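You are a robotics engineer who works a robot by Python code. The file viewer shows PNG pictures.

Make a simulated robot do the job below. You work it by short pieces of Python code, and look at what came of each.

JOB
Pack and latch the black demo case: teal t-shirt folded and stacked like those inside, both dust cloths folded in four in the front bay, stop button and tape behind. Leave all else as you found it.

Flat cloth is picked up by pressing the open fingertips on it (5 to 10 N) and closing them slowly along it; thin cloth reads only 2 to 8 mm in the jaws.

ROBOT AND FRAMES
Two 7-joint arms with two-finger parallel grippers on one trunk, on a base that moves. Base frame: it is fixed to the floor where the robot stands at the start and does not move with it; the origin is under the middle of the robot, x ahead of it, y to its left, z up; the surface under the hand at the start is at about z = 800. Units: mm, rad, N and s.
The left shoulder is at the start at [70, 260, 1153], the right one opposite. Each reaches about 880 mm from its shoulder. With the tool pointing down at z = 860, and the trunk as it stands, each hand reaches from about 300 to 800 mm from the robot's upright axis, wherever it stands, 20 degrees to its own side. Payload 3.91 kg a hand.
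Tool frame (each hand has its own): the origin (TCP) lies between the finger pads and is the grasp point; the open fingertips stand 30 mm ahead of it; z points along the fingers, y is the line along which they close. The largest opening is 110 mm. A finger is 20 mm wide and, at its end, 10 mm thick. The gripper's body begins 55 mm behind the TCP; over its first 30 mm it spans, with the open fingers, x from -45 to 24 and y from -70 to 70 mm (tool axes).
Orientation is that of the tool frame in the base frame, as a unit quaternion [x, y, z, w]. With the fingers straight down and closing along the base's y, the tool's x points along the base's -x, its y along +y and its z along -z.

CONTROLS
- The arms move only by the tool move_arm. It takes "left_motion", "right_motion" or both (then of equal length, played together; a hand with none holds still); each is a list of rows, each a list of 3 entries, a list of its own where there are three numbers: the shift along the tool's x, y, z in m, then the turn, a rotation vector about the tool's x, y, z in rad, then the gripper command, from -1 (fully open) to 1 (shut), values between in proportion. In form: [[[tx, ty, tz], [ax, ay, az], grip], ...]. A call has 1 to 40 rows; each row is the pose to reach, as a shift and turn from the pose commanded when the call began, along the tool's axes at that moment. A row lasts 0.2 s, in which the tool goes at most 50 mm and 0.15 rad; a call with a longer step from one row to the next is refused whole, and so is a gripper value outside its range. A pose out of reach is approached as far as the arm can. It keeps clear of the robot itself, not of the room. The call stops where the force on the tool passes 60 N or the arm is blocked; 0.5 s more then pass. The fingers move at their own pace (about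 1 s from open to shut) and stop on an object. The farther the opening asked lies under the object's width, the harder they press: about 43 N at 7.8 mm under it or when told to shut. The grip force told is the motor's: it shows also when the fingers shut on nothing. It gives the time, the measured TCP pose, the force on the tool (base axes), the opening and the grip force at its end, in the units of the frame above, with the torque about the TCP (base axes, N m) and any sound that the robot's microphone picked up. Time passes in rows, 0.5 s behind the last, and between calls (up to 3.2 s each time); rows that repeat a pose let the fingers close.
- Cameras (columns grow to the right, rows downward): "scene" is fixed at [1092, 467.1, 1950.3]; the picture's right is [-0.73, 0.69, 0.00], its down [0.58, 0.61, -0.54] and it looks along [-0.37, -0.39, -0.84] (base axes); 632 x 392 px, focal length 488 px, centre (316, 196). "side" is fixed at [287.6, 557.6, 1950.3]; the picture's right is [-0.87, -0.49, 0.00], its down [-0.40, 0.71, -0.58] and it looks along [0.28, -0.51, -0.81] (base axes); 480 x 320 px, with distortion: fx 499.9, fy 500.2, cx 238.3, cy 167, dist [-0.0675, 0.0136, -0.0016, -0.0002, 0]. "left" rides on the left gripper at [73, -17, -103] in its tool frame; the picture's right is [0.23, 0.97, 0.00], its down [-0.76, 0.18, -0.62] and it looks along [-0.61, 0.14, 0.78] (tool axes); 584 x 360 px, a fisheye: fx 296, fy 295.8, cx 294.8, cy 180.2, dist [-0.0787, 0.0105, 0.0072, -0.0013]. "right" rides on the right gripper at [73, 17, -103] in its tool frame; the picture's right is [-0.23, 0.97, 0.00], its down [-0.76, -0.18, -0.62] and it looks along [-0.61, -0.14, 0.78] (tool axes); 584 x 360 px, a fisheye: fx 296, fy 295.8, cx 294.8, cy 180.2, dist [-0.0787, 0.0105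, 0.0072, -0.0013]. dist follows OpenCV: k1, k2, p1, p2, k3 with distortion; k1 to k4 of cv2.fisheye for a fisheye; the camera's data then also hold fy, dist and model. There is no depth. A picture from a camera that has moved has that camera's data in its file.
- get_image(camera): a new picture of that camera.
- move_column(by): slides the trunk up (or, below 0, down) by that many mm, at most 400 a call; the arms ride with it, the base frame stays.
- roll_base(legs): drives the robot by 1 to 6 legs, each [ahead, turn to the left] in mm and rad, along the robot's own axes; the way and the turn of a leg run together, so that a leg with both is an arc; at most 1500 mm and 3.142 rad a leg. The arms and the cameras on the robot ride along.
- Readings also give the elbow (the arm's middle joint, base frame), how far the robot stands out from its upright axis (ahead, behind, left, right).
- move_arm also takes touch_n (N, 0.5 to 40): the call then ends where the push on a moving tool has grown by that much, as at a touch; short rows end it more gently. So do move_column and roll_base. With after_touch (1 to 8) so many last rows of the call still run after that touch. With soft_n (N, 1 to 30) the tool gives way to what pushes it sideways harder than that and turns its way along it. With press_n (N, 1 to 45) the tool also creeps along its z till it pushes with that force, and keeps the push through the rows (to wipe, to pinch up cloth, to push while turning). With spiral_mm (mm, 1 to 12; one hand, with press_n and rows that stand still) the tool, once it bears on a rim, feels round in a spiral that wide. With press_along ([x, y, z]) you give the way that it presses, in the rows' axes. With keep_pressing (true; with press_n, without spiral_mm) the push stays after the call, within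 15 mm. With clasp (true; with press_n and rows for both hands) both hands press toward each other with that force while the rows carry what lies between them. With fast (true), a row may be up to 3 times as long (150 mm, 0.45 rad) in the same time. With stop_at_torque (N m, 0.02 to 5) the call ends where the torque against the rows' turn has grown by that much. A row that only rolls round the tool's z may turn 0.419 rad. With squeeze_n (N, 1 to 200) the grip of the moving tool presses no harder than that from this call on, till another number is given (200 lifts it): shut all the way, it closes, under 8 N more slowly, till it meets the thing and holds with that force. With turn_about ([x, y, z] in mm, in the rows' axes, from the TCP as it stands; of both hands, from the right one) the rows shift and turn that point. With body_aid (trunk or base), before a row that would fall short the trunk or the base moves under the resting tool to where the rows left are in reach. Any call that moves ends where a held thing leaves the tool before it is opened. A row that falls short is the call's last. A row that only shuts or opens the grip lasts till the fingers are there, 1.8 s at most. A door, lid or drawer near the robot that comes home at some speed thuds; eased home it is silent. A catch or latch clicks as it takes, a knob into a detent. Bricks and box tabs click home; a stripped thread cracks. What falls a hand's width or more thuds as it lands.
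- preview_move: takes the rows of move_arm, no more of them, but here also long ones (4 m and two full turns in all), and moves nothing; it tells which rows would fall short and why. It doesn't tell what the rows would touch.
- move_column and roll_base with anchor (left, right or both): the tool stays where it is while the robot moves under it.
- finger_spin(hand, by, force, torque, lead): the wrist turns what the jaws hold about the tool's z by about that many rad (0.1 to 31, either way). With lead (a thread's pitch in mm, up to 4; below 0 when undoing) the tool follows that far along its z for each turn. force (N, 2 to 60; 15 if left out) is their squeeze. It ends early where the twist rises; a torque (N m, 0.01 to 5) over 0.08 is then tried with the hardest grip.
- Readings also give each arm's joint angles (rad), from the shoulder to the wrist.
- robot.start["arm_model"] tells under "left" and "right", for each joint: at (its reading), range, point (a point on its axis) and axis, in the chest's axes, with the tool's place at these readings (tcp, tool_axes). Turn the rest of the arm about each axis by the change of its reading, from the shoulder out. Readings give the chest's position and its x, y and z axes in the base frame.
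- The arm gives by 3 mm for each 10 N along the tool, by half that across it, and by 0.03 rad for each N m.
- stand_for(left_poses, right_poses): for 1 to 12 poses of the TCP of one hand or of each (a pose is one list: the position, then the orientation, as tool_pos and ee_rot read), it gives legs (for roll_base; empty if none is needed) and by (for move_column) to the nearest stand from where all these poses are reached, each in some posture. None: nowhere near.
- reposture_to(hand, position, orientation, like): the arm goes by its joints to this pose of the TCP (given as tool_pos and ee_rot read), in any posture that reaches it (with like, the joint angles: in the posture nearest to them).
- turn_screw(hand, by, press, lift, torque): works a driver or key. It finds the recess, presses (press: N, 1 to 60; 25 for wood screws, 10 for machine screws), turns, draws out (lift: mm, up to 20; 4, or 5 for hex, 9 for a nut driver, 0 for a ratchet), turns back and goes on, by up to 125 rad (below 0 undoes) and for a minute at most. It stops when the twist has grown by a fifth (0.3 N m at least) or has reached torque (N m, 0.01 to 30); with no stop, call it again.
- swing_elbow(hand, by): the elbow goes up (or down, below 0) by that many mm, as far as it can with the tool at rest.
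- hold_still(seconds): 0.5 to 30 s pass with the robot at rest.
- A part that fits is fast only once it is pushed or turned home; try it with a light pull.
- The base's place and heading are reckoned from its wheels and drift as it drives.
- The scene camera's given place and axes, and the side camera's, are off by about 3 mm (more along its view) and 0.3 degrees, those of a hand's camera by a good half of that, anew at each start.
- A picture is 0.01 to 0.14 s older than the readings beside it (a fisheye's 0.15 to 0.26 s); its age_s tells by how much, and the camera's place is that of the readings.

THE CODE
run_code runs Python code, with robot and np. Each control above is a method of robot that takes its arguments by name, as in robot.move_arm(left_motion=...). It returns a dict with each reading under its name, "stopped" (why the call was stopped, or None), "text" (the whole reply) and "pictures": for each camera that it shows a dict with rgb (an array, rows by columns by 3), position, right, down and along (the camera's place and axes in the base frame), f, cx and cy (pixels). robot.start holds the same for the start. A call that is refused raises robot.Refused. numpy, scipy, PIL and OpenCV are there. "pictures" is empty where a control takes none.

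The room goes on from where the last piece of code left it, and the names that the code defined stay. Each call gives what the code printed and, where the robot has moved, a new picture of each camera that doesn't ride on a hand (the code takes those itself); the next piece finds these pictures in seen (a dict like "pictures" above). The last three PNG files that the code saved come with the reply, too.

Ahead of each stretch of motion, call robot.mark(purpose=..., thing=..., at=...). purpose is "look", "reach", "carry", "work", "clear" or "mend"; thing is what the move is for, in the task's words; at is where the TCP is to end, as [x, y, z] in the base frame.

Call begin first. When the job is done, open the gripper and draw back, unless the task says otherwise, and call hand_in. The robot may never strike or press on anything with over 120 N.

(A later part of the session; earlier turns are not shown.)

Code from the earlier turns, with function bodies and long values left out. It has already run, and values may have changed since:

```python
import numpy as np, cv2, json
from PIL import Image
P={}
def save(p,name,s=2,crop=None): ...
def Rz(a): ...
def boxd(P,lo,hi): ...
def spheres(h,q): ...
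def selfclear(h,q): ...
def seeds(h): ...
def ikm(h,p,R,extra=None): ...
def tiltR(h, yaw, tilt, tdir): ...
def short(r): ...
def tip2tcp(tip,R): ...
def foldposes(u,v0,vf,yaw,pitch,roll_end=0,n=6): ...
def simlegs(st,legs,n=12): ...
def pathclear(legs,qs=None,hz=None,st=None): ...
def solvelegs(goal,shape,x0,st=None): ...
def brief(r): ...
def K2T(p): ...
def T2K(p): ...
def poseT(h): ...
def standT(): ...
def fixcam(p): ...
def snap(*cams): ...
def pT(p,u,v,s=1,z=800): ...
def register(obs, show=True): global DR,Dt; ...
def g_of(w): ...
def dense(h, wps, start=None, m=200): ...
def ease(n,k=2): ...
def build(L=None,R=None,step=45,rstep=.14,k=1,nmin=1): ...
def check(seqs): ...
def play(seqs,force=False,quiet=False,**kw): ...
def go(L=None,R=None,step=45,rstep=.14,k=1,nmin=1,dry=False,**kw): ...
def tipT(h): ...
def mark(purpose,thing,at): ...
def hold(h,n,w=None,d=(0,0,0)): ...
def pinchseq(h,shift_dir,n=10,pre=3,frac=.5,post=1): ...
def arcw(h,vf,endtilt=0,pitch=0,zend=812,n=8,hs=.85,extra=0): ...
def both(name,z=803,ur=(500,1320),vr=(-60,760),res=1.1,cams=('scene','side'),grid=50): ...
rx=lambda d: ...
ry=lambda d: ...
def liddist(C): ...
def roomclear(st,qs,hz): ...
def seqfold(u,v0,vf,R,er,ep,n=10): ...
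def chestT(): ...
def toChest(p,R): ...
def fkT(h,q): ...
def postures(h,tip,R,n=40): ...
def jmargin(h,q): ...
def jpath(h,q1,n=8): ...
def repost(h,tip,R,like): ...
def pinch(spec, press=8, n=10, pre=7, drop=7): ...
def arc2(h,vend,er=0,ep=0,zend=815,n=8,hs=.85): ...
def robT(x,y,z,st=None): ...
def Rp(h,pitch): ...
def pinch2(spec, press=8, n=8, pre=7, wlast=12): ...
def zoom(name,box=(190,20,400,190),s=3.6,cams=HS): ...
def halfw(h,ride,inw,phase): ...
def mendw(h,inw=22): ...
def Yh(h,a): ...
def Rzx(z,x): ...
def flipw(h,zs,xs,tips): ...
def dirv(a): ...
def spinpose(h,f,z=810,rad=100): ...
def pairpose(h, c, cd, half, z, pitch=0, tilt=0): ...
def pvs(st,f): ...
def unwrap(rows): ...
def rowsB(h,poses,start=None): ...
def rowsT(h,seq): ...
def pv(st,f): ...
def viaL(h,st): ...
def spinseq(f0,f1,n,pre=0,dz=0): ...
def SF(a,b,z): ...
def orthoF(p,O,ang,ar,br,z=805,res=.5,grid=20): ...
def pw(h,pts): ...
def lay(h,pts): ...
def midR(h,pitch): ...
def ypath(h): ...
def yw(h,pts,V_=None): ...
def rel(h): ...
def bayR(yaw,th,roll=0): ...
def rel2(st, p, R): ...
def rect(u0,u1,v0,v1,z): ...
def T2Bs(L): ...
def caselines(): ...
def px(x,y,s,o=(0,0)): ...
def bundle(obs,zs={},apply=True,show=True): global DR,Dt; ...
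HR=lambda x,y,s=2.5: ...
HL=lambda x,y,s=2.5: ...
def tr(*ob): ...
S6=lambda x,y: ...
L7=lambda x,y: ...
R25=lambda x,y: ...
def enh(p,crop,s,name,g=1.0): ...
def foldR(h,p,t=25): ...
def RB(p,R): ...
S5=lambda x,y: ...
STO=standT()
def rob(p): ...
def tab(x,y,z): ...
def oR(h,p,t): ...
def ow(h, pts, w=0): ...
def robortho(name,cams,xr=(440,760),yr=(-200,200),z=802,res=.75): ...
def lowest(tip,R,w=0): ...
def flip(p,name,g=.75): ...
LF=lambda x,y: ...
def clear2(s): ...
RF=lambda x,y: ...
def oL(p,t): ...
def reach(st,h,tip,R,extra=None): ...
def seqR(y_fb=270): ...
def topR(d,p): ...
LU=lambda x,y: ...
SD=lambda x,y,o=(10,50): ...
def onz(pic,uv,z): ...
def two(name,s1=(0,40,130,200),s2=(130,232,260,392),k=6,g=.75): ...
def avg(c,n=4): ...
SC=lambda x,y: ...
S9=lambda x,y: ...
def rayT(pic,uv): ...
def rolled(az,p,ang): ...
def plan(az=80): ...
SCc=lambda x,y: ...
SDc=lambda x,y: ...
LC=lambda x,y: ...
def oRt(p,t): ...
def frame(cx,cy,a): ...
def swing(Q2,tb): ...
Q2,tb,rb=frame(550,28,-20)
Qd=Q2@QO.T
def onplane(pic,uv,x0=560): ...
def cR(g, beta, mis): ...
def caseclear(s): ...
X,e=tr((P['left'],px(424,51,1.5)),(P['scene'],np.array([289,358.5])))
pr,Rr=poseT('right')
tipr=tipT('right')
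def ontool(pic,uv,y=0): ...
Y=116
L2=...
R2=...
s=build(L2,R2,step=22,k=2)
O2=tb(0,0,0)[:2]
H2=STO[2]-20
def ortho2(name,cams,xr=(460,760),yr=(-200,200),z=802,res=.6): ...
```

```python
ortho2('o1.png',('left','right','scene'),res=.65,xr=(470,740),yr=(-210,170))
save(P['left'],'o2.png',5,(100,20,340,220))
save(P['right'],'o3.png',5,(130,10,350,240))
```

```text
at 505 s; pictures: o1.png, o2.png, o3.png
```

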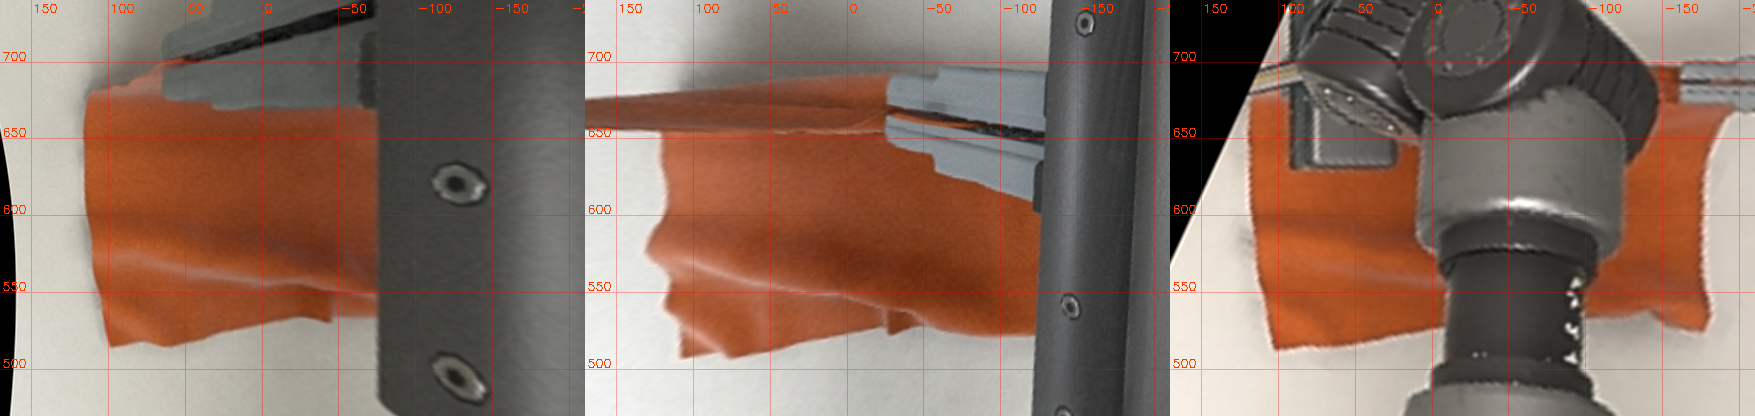

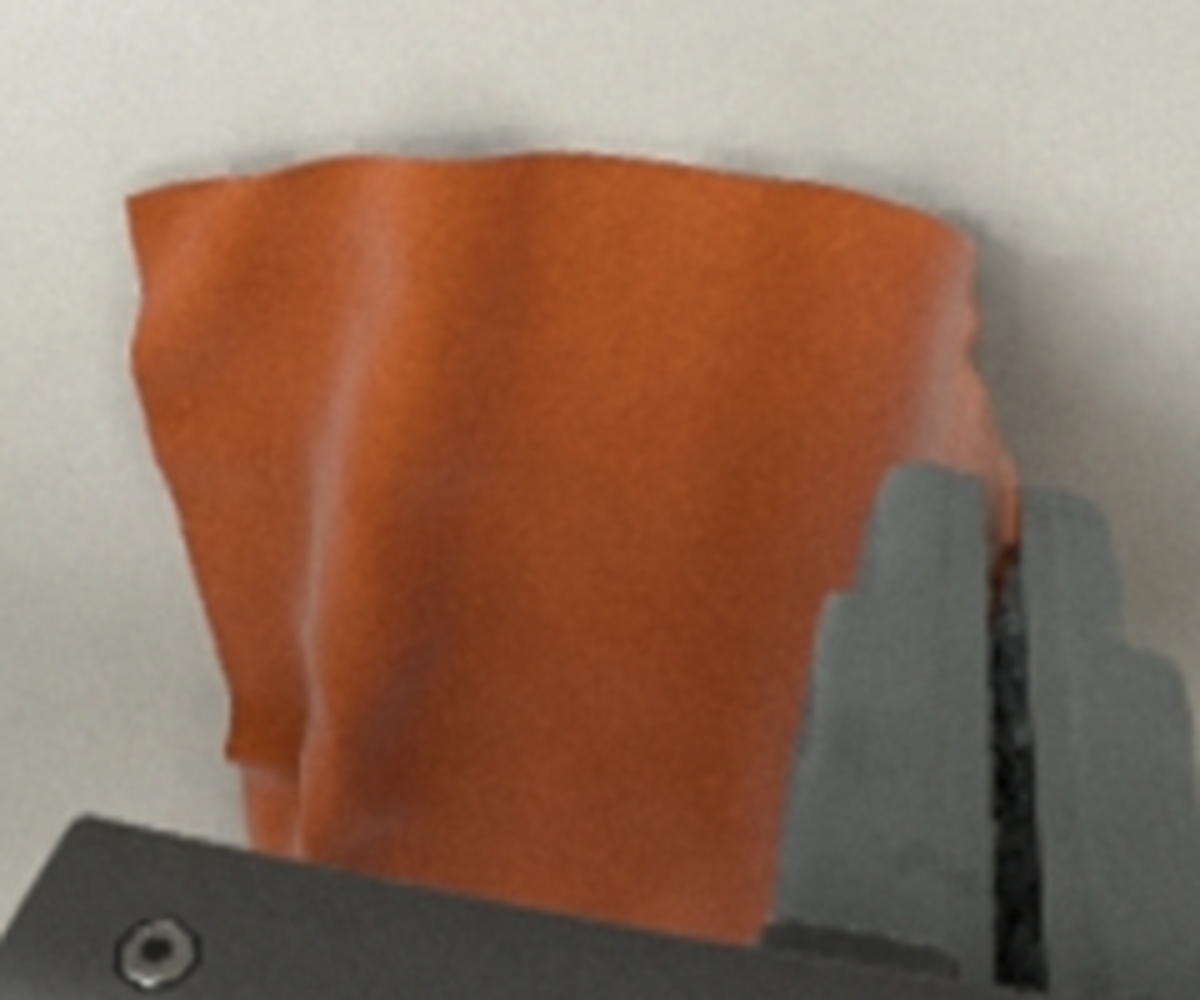

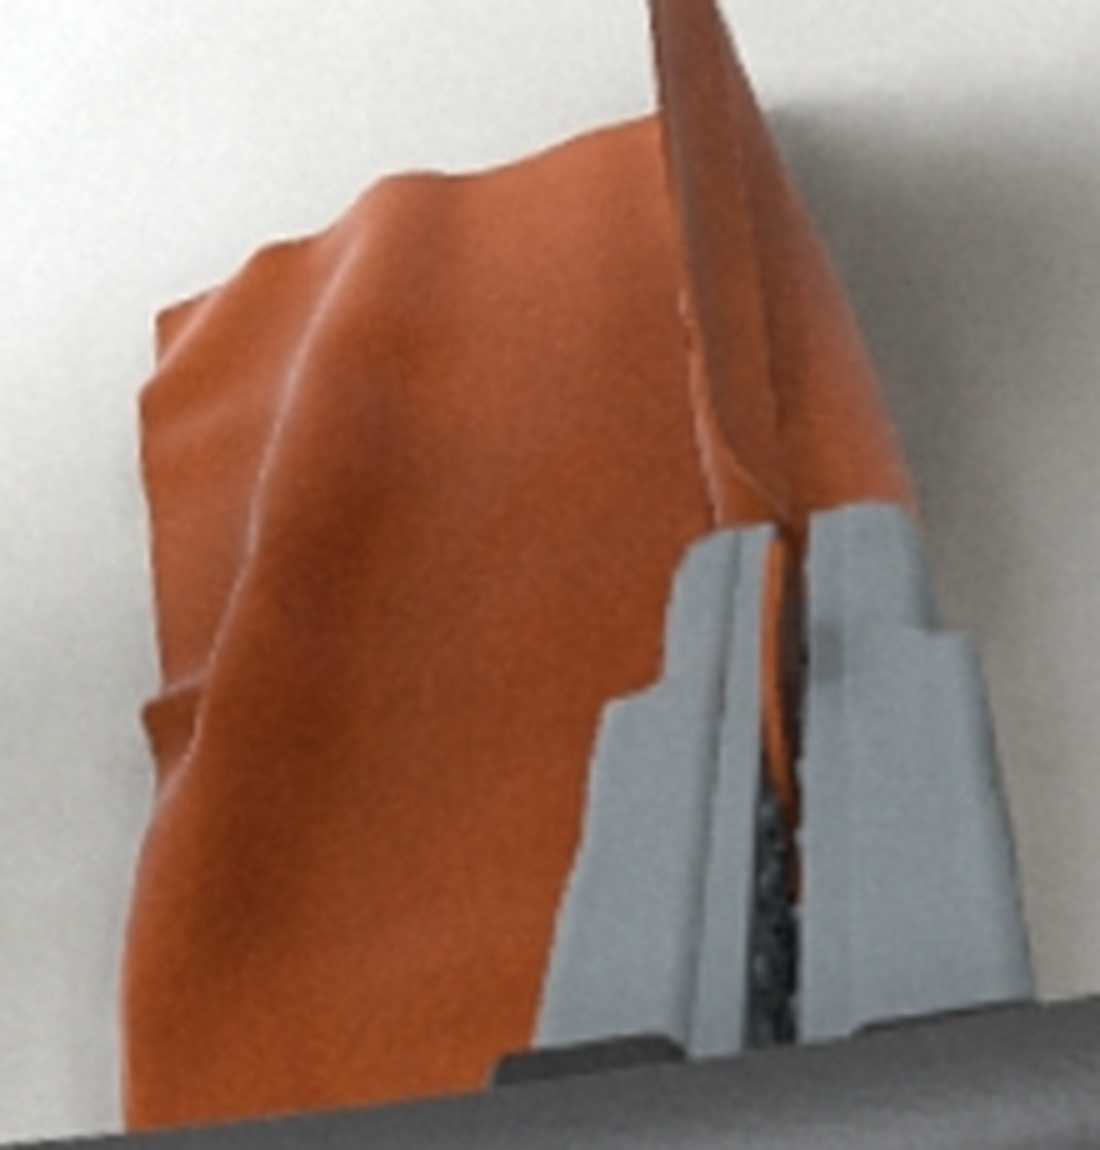

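```python
Y=115
for xe,pz in [(790,22),(800,28)]:
    L2=[(tb(735,Y,912),Qd@oR('left',pz/2,3),0),(tb(xe,Y,905),Qd@oR('left',pz,3),0)]
    R2=[(tb(735,-Y,898),cR(-10,14,28),0),(tb(xe,-Y,893),cR(-22,24,22),0)]
    s=build(L2,R2,step=18,k=2);print(check(s),clear2(s),caseclear(s),(Q2.T@R2[-1][1][:,2]).round(2))
```

```text
every row is in reach {'arms': 208, 'lid': 31, 'wallR': 293, 'wallB': 119, 'ik': 0} (54, 87) [ 0.21  0.85 -0.49]
every row is in reach {'arms': 208, 'lid': 21, 'wallR': 293, 'wallB': 121, 'ik': 0} (52, 87) [ 0.21  0.85 -0.49]
at 505 s; pictures: scene, side
```

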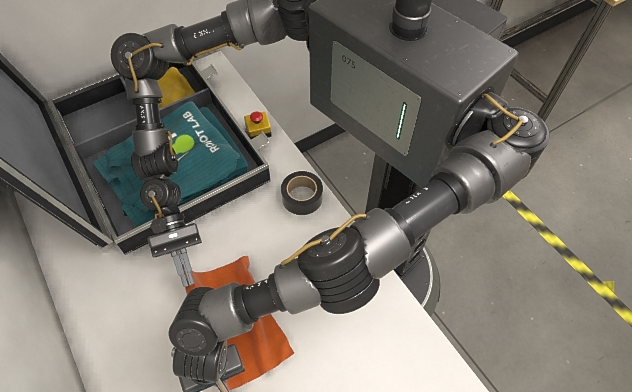

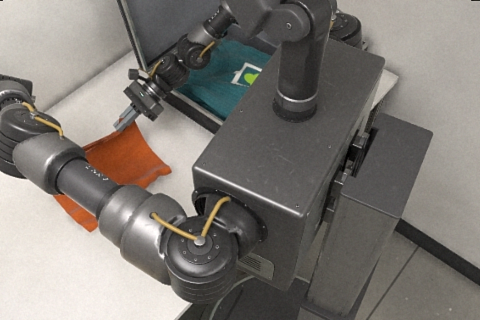

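```python
best=None
for pz in (8,14,20):
    L2=[(tb(735,Y,914),Qd@oR('left',pz/2,3),0),(tb(785,Y,910),Qd@oR('left',pz,3),0)]
    R2=[(tb(735,-Y,900),cR(-6,18,28),0),(tb(785,-Y,897),cR(-12,32,24),0)]
    s=build(L2,R2,step=18,k=2);c=check(s);cl=clear2(s);print(pz,c[:100],cl,caseclear(s))
    if 'every row' in c and cl['lid']>40 and cl['ik']<3:best=s;break
if best:
    r=play(best)
    snap('scene','side','left','right')
    ortho2('o1.png',('left','side','scene'),res=.65,xr=(490,800),yr=(-210,170))
    Image.fromarray(np.vstack([np.hstack([P['left']['rgb'],P['right']['rgb']]).astype(np.uint8)])).resize((1752,540),Image.LANCZOS).save('a.png')
```

```text
8 left hand would fall short: row 4, 5, 6, 7, 8 (row 4: joint 3 at its end (1 is at the shoulder); sho {'arms': 120, 'lid': 51, 'wallR': 293, 'wallB': 140, 'ik': 186} (64, 97)
14 left hand would fall short: row 6, 7, 8 (row 6: joint 3 at its end (1 is at the shoulder); short by  {'arms': 199, 'lid': 51, 'wallR': 293, 'wallB': 120, 'ik': 36} (64, 97)
20 every row is in reach {'arms': 206, 'lid': 51, 'wallR': 293, 'wallB': 120, 'ik': 0} (64, 97)
t=507.3 stopped=None
 left: T[1125.4  349.4  938.4] tip[1135.2  346.5  910.2] z[ 0.33 -0.1  -0.94] y[ 0.93 -0.13  0.34] F[-0.2 -0.3 -0.3] w=1.9 g=43.1 q=[ 1.49 -0.15 -2.29  0.41 -0.77  0.48  0.56] elb[ 797.  376. 1236.]
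 right: T[1086.8   96.3  912.3] tip[1101.7  117.6  897.3] z[ 0.5   0.71 -0.5 ] y[ 0.75 -0.64 -0.17] F[-0.5  0.7 -1.2] w=1.9 g=42.8 q=[ 1.27  0.64 -1.99  1.48  0.11 -0.15 -1.5 ] elb[ 836. -271. 1182.]
 stand [ 402.8  119.4   11.7 1287.7]
 left joints allow a turn about the tool's z of: [3.84, -2.443]
 right joints allow a turn about the tool's z of: [6.109, -1.745]
at 507 s; pictures: scene, side, o1.png, a.png
```

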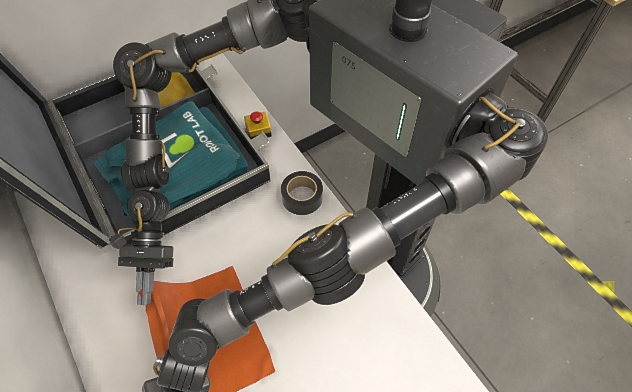

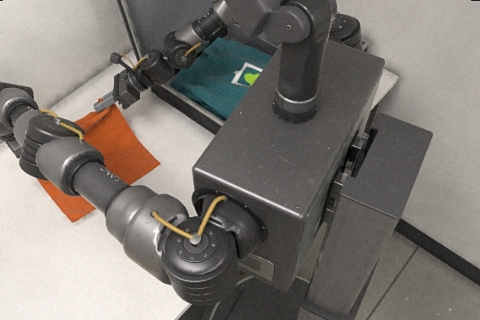

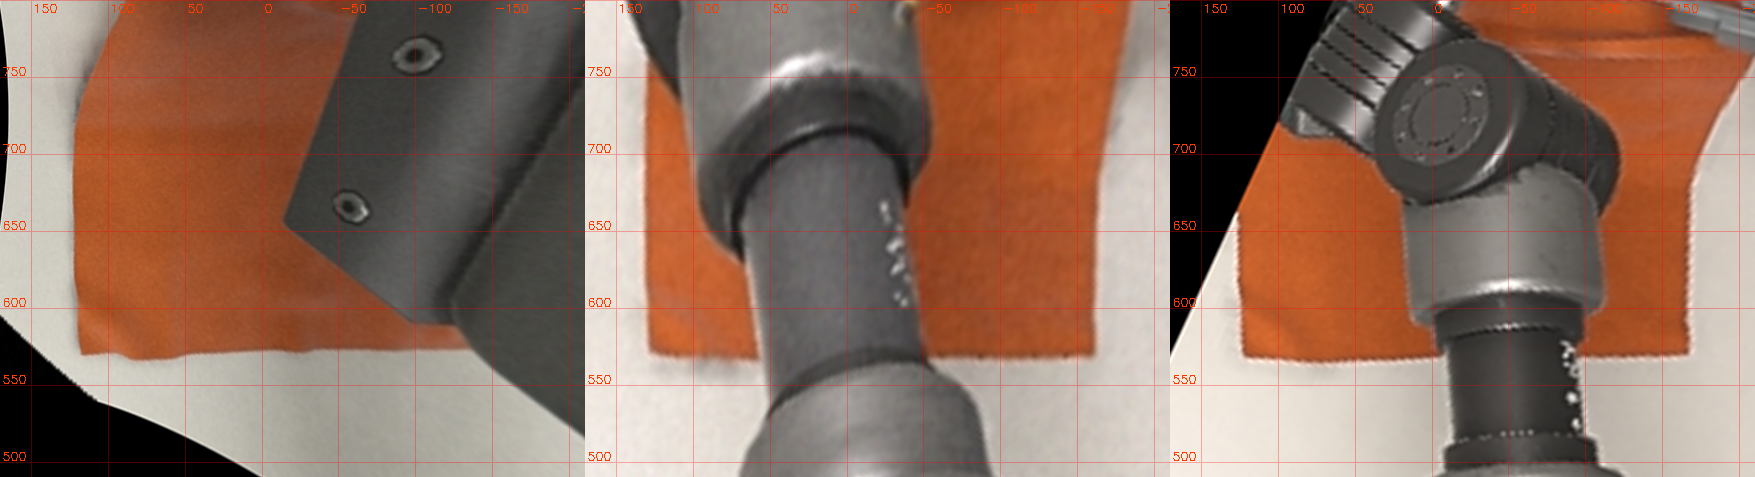

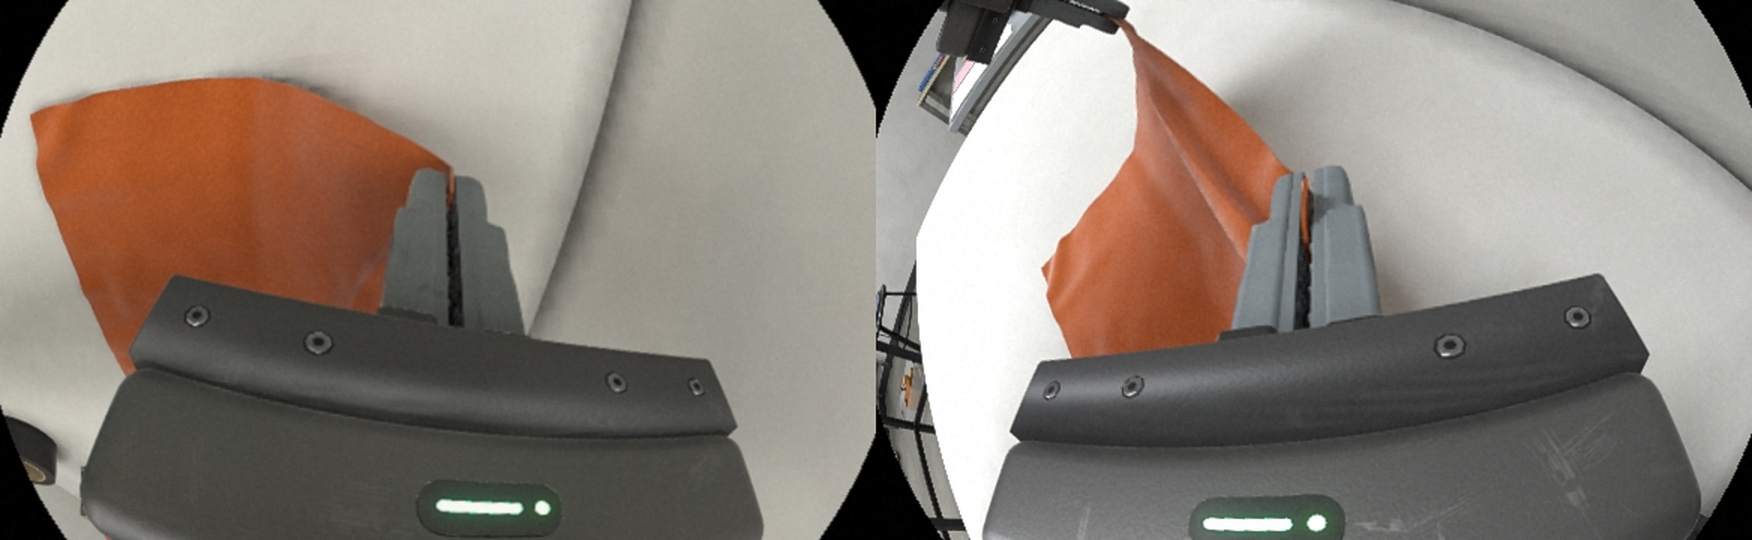

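```python
L2=[(tb(724,110,926),Qd@oR('left',6,3),0),(tb(688,108,906),Qd@oR('left',11,3),0),(tb(638,107,864),Qd@oR('left',22,3),0),(tb(601,106,832),Qd@oR('left',32,3),0),(tb(590,106,821),Qd@oR('left',35,3),0)]
R2=[(tb(720,-121,914),cR(2,10,27),0),(tb(683,-124,897),cR(16,-3,27),0),(tb(631,-126,860),cR(34,-18,27),0),(tb(593,-127,833),cR(46,-28,26),0),(tb(581,-127,825),cR(50,-31,25),0)]
s=build(L2,R2,step=18,k=2);print(len(s['left']),check(s),clear2(s),caseclear(s),lowest(*R2[-1][:2],30),lowest(*L2[-1][:2],30))
r=play(s)
snap('scene','side','left','right')
ortho2('o1.png',('left','side','scene'),res=.65,xr=(500,780),yr=(-210,170))
Image.fromarray(np.vstack([np.hstack([P['left']['rgb'],P['right']['rgb']]).astype(np.uint8)])).resize((1752,540),Image.LANCZOS).save('a.png')
enh(P['side'],(30,100,190,240),7,'o2.png',.7)
```

```text
19 every row is in reach {'arms': 203, 'lid': 52, 'wallR': 288, 'wallB': 122, 'ik': 0} (37, 27) 804.4 806.2
t=511.9 stopped=None
 left: T[923.4 368.  845.9] tip[940.1 364.  821.3] z[ 0.56 -0.13 -0.82] y[ 0.81 -0.12  0.57] F[-1.  -3.8 -0.3] w=1.9 g=42.1 q=[ 1.38  0.46 -2.14  1.74 -0.41 -0.66  0.62] elb[ 733.  595. 1206.]
 right: T[894.2 114.7 845.1] tip[898.3 137.7 826.3] z[ 0.14  0.77 -0.63] y[0.62 0.43 0.66] F[ 0.8  3.3 -1. ] w=1.9 g=42.4 q=[ 1.31  0.6  -2.33  1.79  0.2  -0.17 -2.93] elb[ 840. -261. 1184.]
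 stand [ 402.7  119.3   11.7 1288.5]
 left joints allow a turn about the tool's z of: [3.84, -4.363]
 right joints allow a turn about the tool's z of: [6.283, -0.175]
at 512 s; pictures: scene, side, o1.png, a.png, o2.png
```

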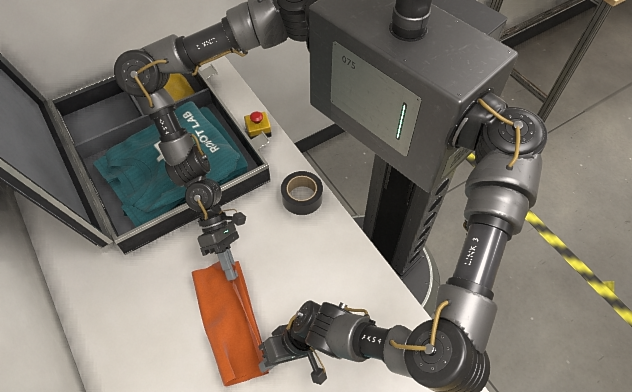

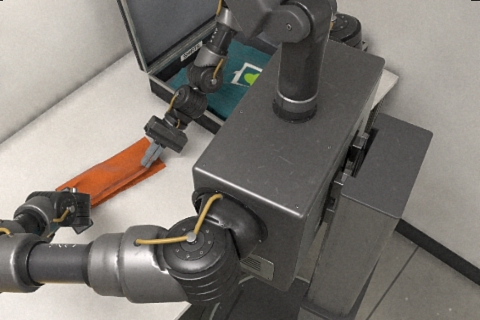

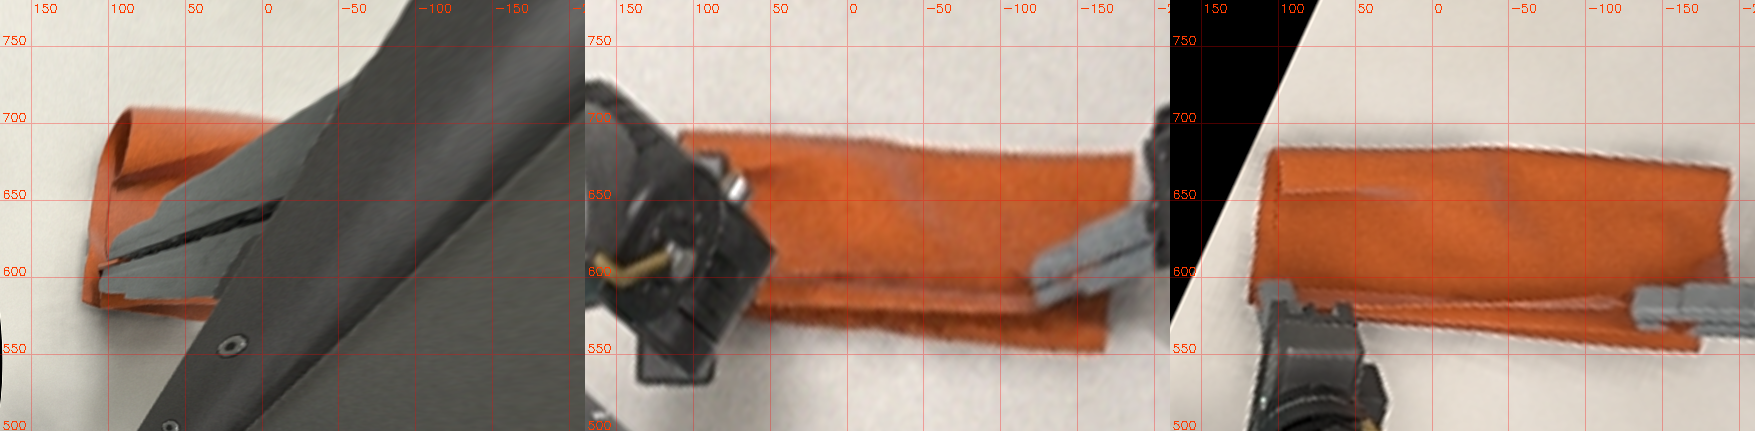

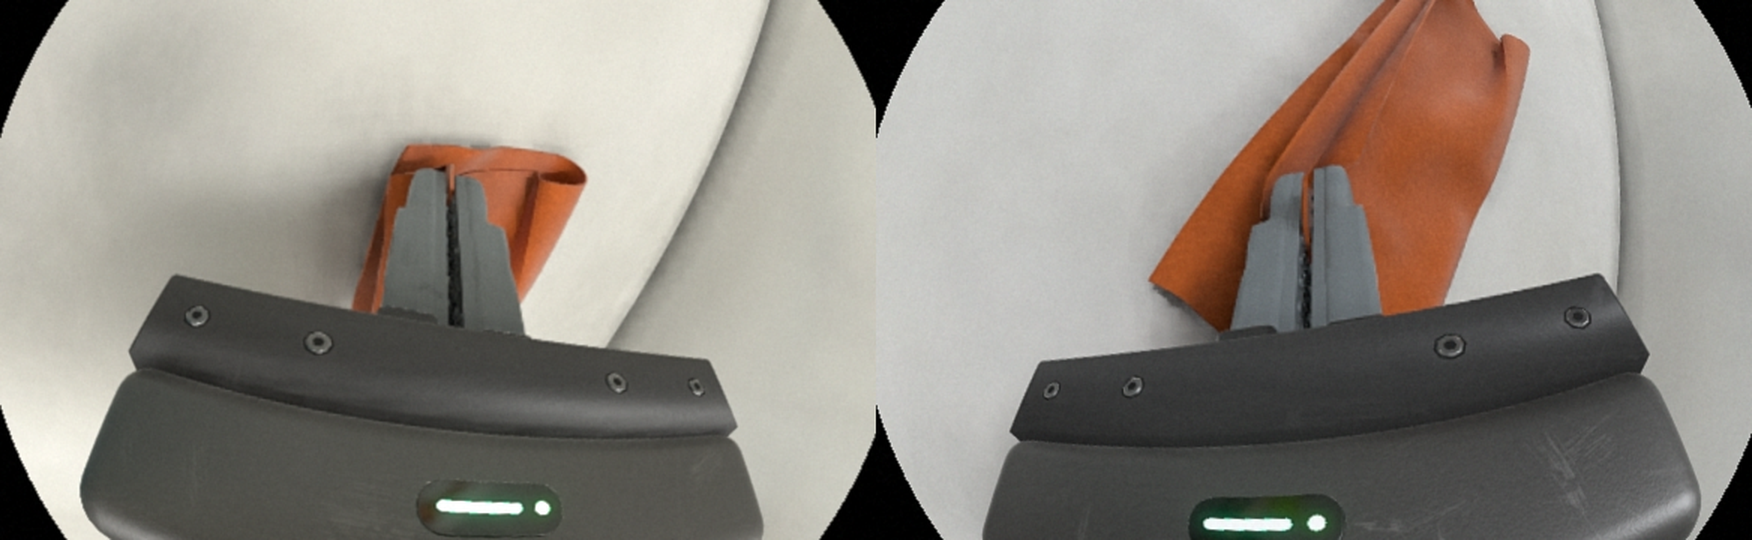

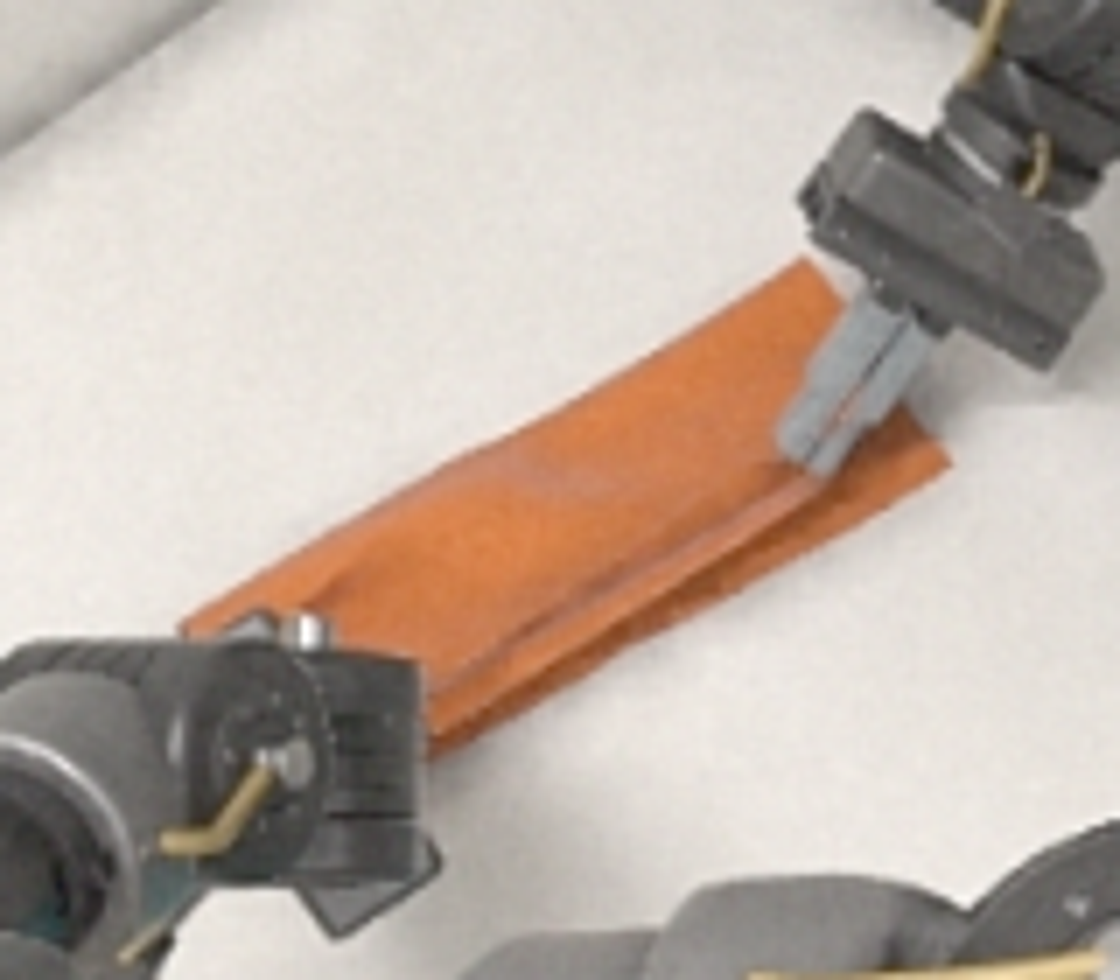

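```python
Q3=Q2@Rz(np.radians(-6));c3=tb(567.5,-28,0);Qe=Q3@Q2.T
t3=lambda a,b,z:c3+Q3@np.array([a,b,z],float)
r3=lambda p:Q3.T@(np.array(p,float)-c3)
print(r3(tipT('left')),r3(tipT('right')))
bL,bR=133,-96
LA=lambda a,z,p:(t3(a,bL,z),Qe@Qd@oR('left',p,3),0)
RA=lambda a,z,*k:(t3(a,bR,z),Qe@cR(*k),0)
L2=[LA(16,852,30),LA(45,895,22),LA(98,925,12),LA(146,930,8),LA(182,912,14)]
R2=[RA(32,848,44,-24,26),RA(56,880,32,-14,27),RA(100,906,16,0,27),RA(146,914,2,12,27),RA(182,898,-6,22,26)]
s=build(L2,R2,step=22,k=2);print(len(s['left']),check(s),clear2(s),caseclear(s))
mark('mend','orange dust cloth: take the tuck out of the half fold',t3(182,18,930))
r=play(s)
snap('scene','side','left','right')
def ortho3(name,cams,xr=(-50,230),yr=(-190,190),z=802,res=.65):
    Image.fromarray(np.hstack([orthoF(P[c],c3[:2],H2-6,xr,yr,z=z,res=res,grid=50) for c in cams])).save(name)
ortho3('o1.png',('left','side','scene'))
Image.fromarray(np.vstack([np.hstack([P['left']['rgb'],P['right']['rgb']]).astype(np.uint8)])).resize((1752,540),Image.LANCZOS).save('a.png')
```

```text
[  7.91514058 134.64654843 821.30272101] [ 23.11494274 -95.00543766 826.25380119]
15 every row is in reach {'arms': 201, 'lid': 63, 'wallR': 265, 'wallB': 136, 'ik': 0} (39, 30)
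t=515.7 stopped=None
 left: T[1102.2  324.3  942.1] tip[1109.   320.8  913.1] z[ 0.23 -0.12 -0.97] y[ 0.94 -0.24  0.25] F[ 0.1 -0.2 -0.1] w=1.9 g=43.3 q=[ 1.51 -0.19 -2.32  0.42 -0.84  0.58  0.49] elb[ 796.  361. 1245.]
 right: T[1037.5   73.8  911.5] tip[1052.1   95.8  897.3] z[ 0.48  0.73 -0.47] y[ 0.8  -0.59 -0.1 ] F[-0.4  0.9 -1.4] w=1.9 g=43.0 q=[ 1.2   0.76 -1.95  1.66  0.16 -0.2  -1.71] elb[ 810. -311. 1172.]
 stand [ 402.6  119.3   11.7 1288.4]
 left joints allow a turn about the tool's z of: [3.84, -2.618]
 right joints allow a turn about the tool's z of: [5.76, -1.571]
at 516 s; pictures: scene, side, o1.png, a.png
```

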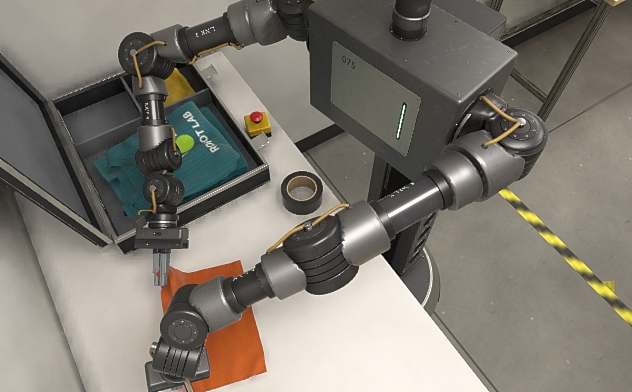

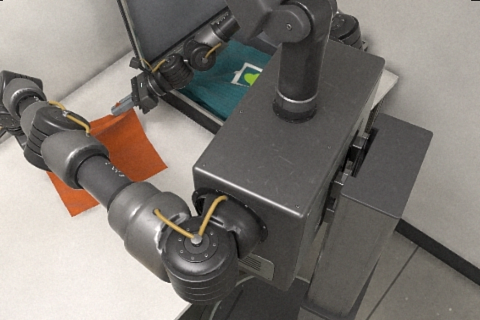

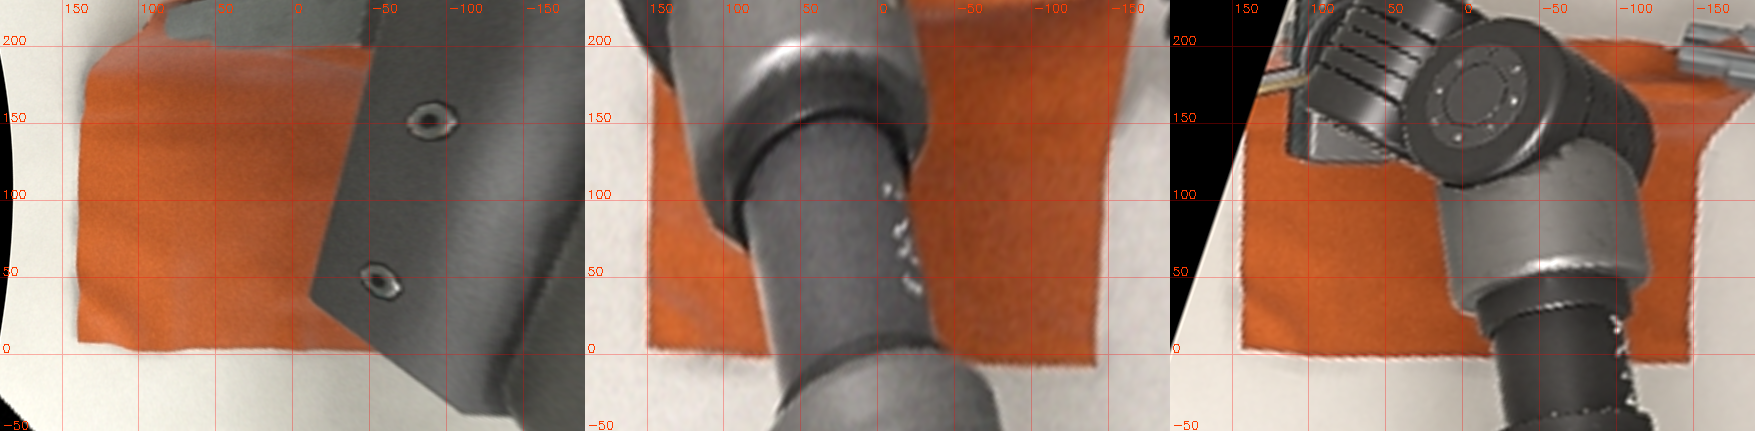

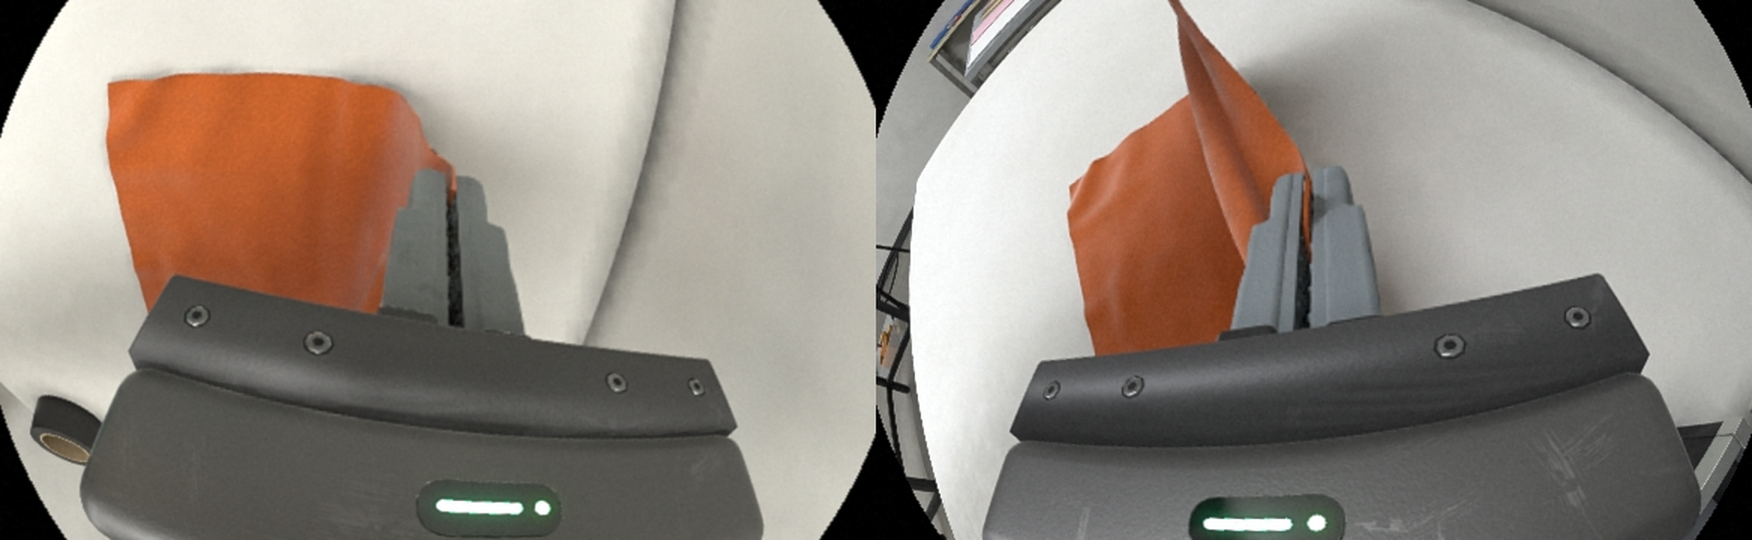

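```python
bL,bR=130,-101
L2=[LA(150,942,8),LA(101,927,12),LA(54,894,22),LA(28,852,31),LA(19,821,35)]
R2=[RA(143,915,2,12,27),RA(97,903,16,0,27),RA(56,876,32,-14,27),RA(33,846,44,-25,26),RA(23,825,49,-30,25)]
s=build(L2,R2,step=20,k=2);print(len(s['left']),check(s),clear2(s),caseclear(s))
mark('work','orange dust cloth: fold it in half',t3(20,15,845))
r=play(s)
snap('scene','side','left','right')
ortho3('o1.png',('left','side','scene'),xr=(-50,200))
Image.fromarray(np.vstack([np.hstack([P['left']['rgb'],P['right']['rgb']]).astype(np.uint8)])).resize((1752,540),Image.LANCZOS).save('a.png')
```

```text
16 every row is in reach {'arms': 203, 'lid': 66, 'wallR': 257, 'wallB': 138, 'ik': 0} (35, 26)
t=519.5 stopped=None
 left: T[933.1 362.5 845.7] tip[949.3 356.8 821.1] z[ 0.54 -0.19 -0.82] y[ 0.8  -0.21  0.57] F[-1.1 -3.5 -0.3] w=1.9 g=43.1 q=[ 1.36  0.48 -2.1   1.69 -0.39 -0.57  0.48] elb[ 730.  599. 1200.]
 right: T[891.  110.8 843.5] tip[897.4 133.6 825.1] z[ 0.22  0.76 -0.61] y[0.67 0.34 0.66] F[ 0.5  3.2 -0.8] w=1.9 g=43.3 q=[ 1.23  0.65 -2.24  1.83  0.2  -0.27 -2.94] elb[ 827. -276. 1165.]
 stand [ 402.7  119.4   11.7 1288.1]
 left joints allow a turn about the tool's z of: [3.665, -4.363]
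 right joints allow a turn about the tool's z of: [6.283, -0.175]
at 520 s; pictures: scene, side, o1.png, a.png
```

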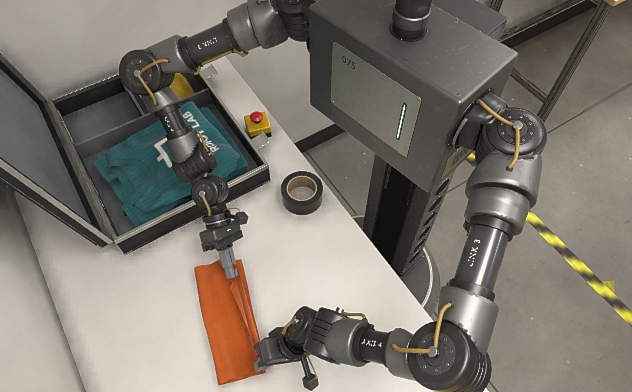

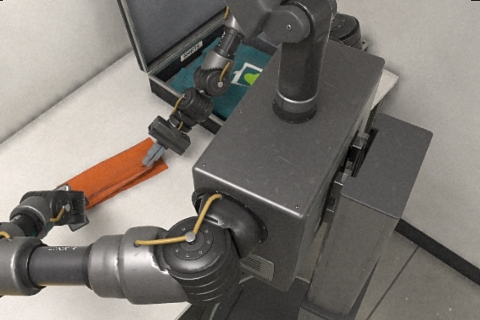

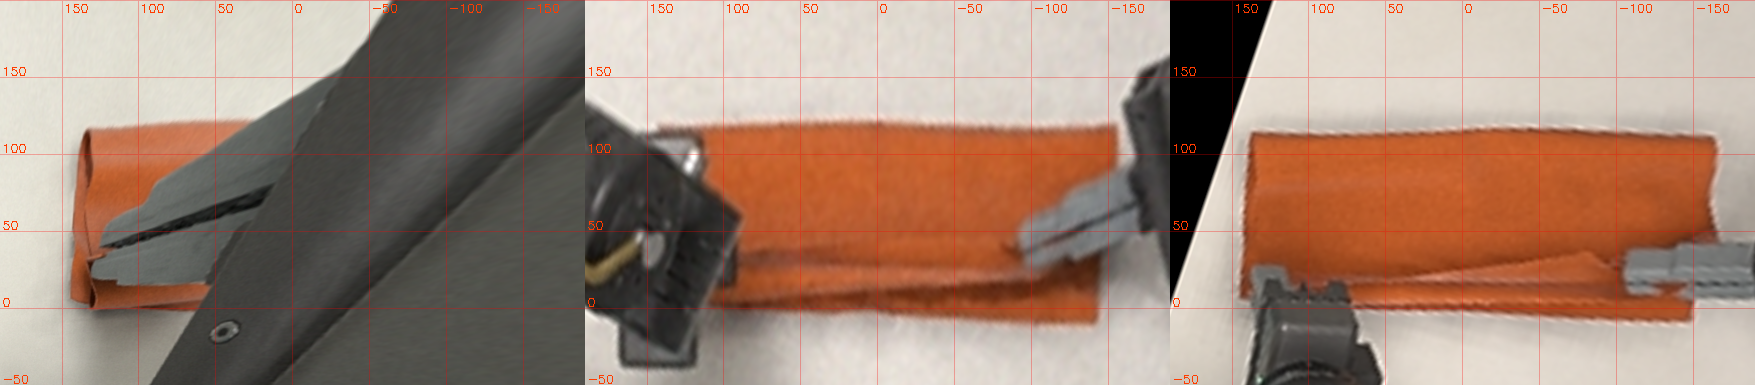

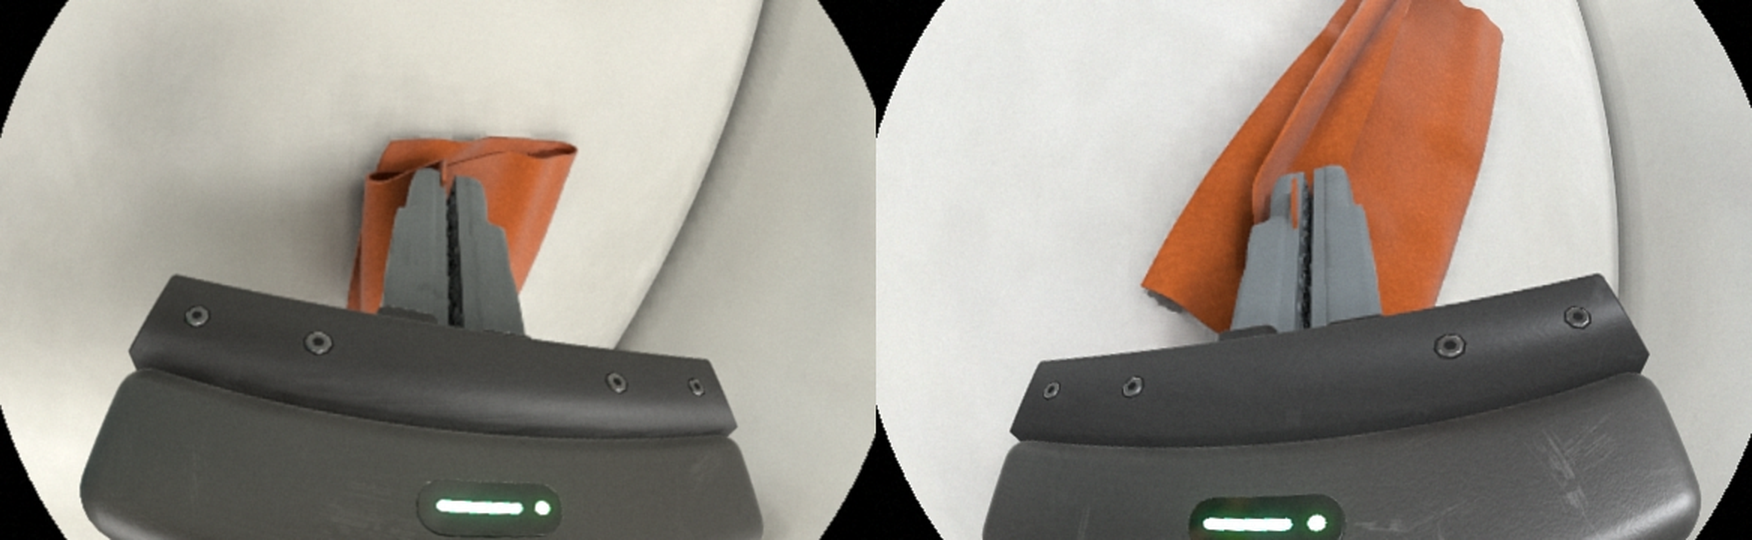

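```python
bL,bR=130,-100
L2=[LA(30,855,30),LA(75,905,18),LA(130,928,8),LA(172,912,10)]
R2=[RA(45,850,42,-22,26),RA(85,885,24,-6,27),RA(132,902,6,8,27),RA(172,892,-2,18,26)]
s=build(L2,R2,step=26,k=2);print(len(s['left']),check(s),clear2(s),caseclear(s))
mark('mend','orange dust cloth: roll the half fold out to the middle',t3(172,15,930))
r=play(s,quiet=True)
L2=[LA(132,904,11),LA(86,875,20),LA(47,843,29),LA(25,821,34)]
R2=[RA(137,879,14,0,27),RA(102,855,32,-14,27),RA(77,834,44,-24,26),RA(66,824,49,-29,25)]
s=build(L2,R2,step=18,k=2);print(len(s['left']),check(s),clear2(s),caseclear(s))
mark('work','orange dust cloth: fold it in half',t3(40,15,845))
r=play(s)
snap('scene','side','left','right')
ortho3('o1.png',('left','side','scene'),xr=(-50,200))
Image.fromarray(np.vstack([np.hstack([P['left']['rgb'],P['right']['rgb']]).astype(np.uint8)])).resize((1752,540),Image.LANCZOS).save('a.png')
```

```text
12 every row is in reach {'arms': 203, 'lid': 66, 'wallR': 261, 'wallB': 138, 'ik': 0} (35, 30)
14 every row is in reach {'arms': 210, 'lid': 67, 'wallR': 270, 'wallB': 143, 'ik': 0} (25, 24)
t=526.0 stopped=None
 left: T[939.3 360.1 846.6] tip[955.2 354.3 821.8] z[ 0.53 -0.19 -0.83] y[ 0.8  -0.21  0.56] F[-0.6 -4.3 -0.4] w=1.9 g=42.7 q=[ 1.32  0.48 -2.02  1.66 -0.45 -0.55  0.45] elb[ 727.  599. 1191.]
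 right: T[932.3 101.  842.5] tip[938.9 124.  824.4] z[ 0.22  0.77 -0.6 ] y[0.67 0.33 0.66] F[ 0.2  3.9 -0.8] w=1.9 g=43.2 q=[ 1.27  0.64 -2.26  1.71  0.21 -0.15 -2.88] elb[ 832. -273. 1175.]
 stand [ 402.6  119.3   11.7 1288.7]
 left joints allow a turn about the tool's z of: [3.665, -4.363]
 right joints allow a turn about the tool's z of: [6.283, -0.175]
at 526 s; pictures: scene, side, o1.png, a.png
```

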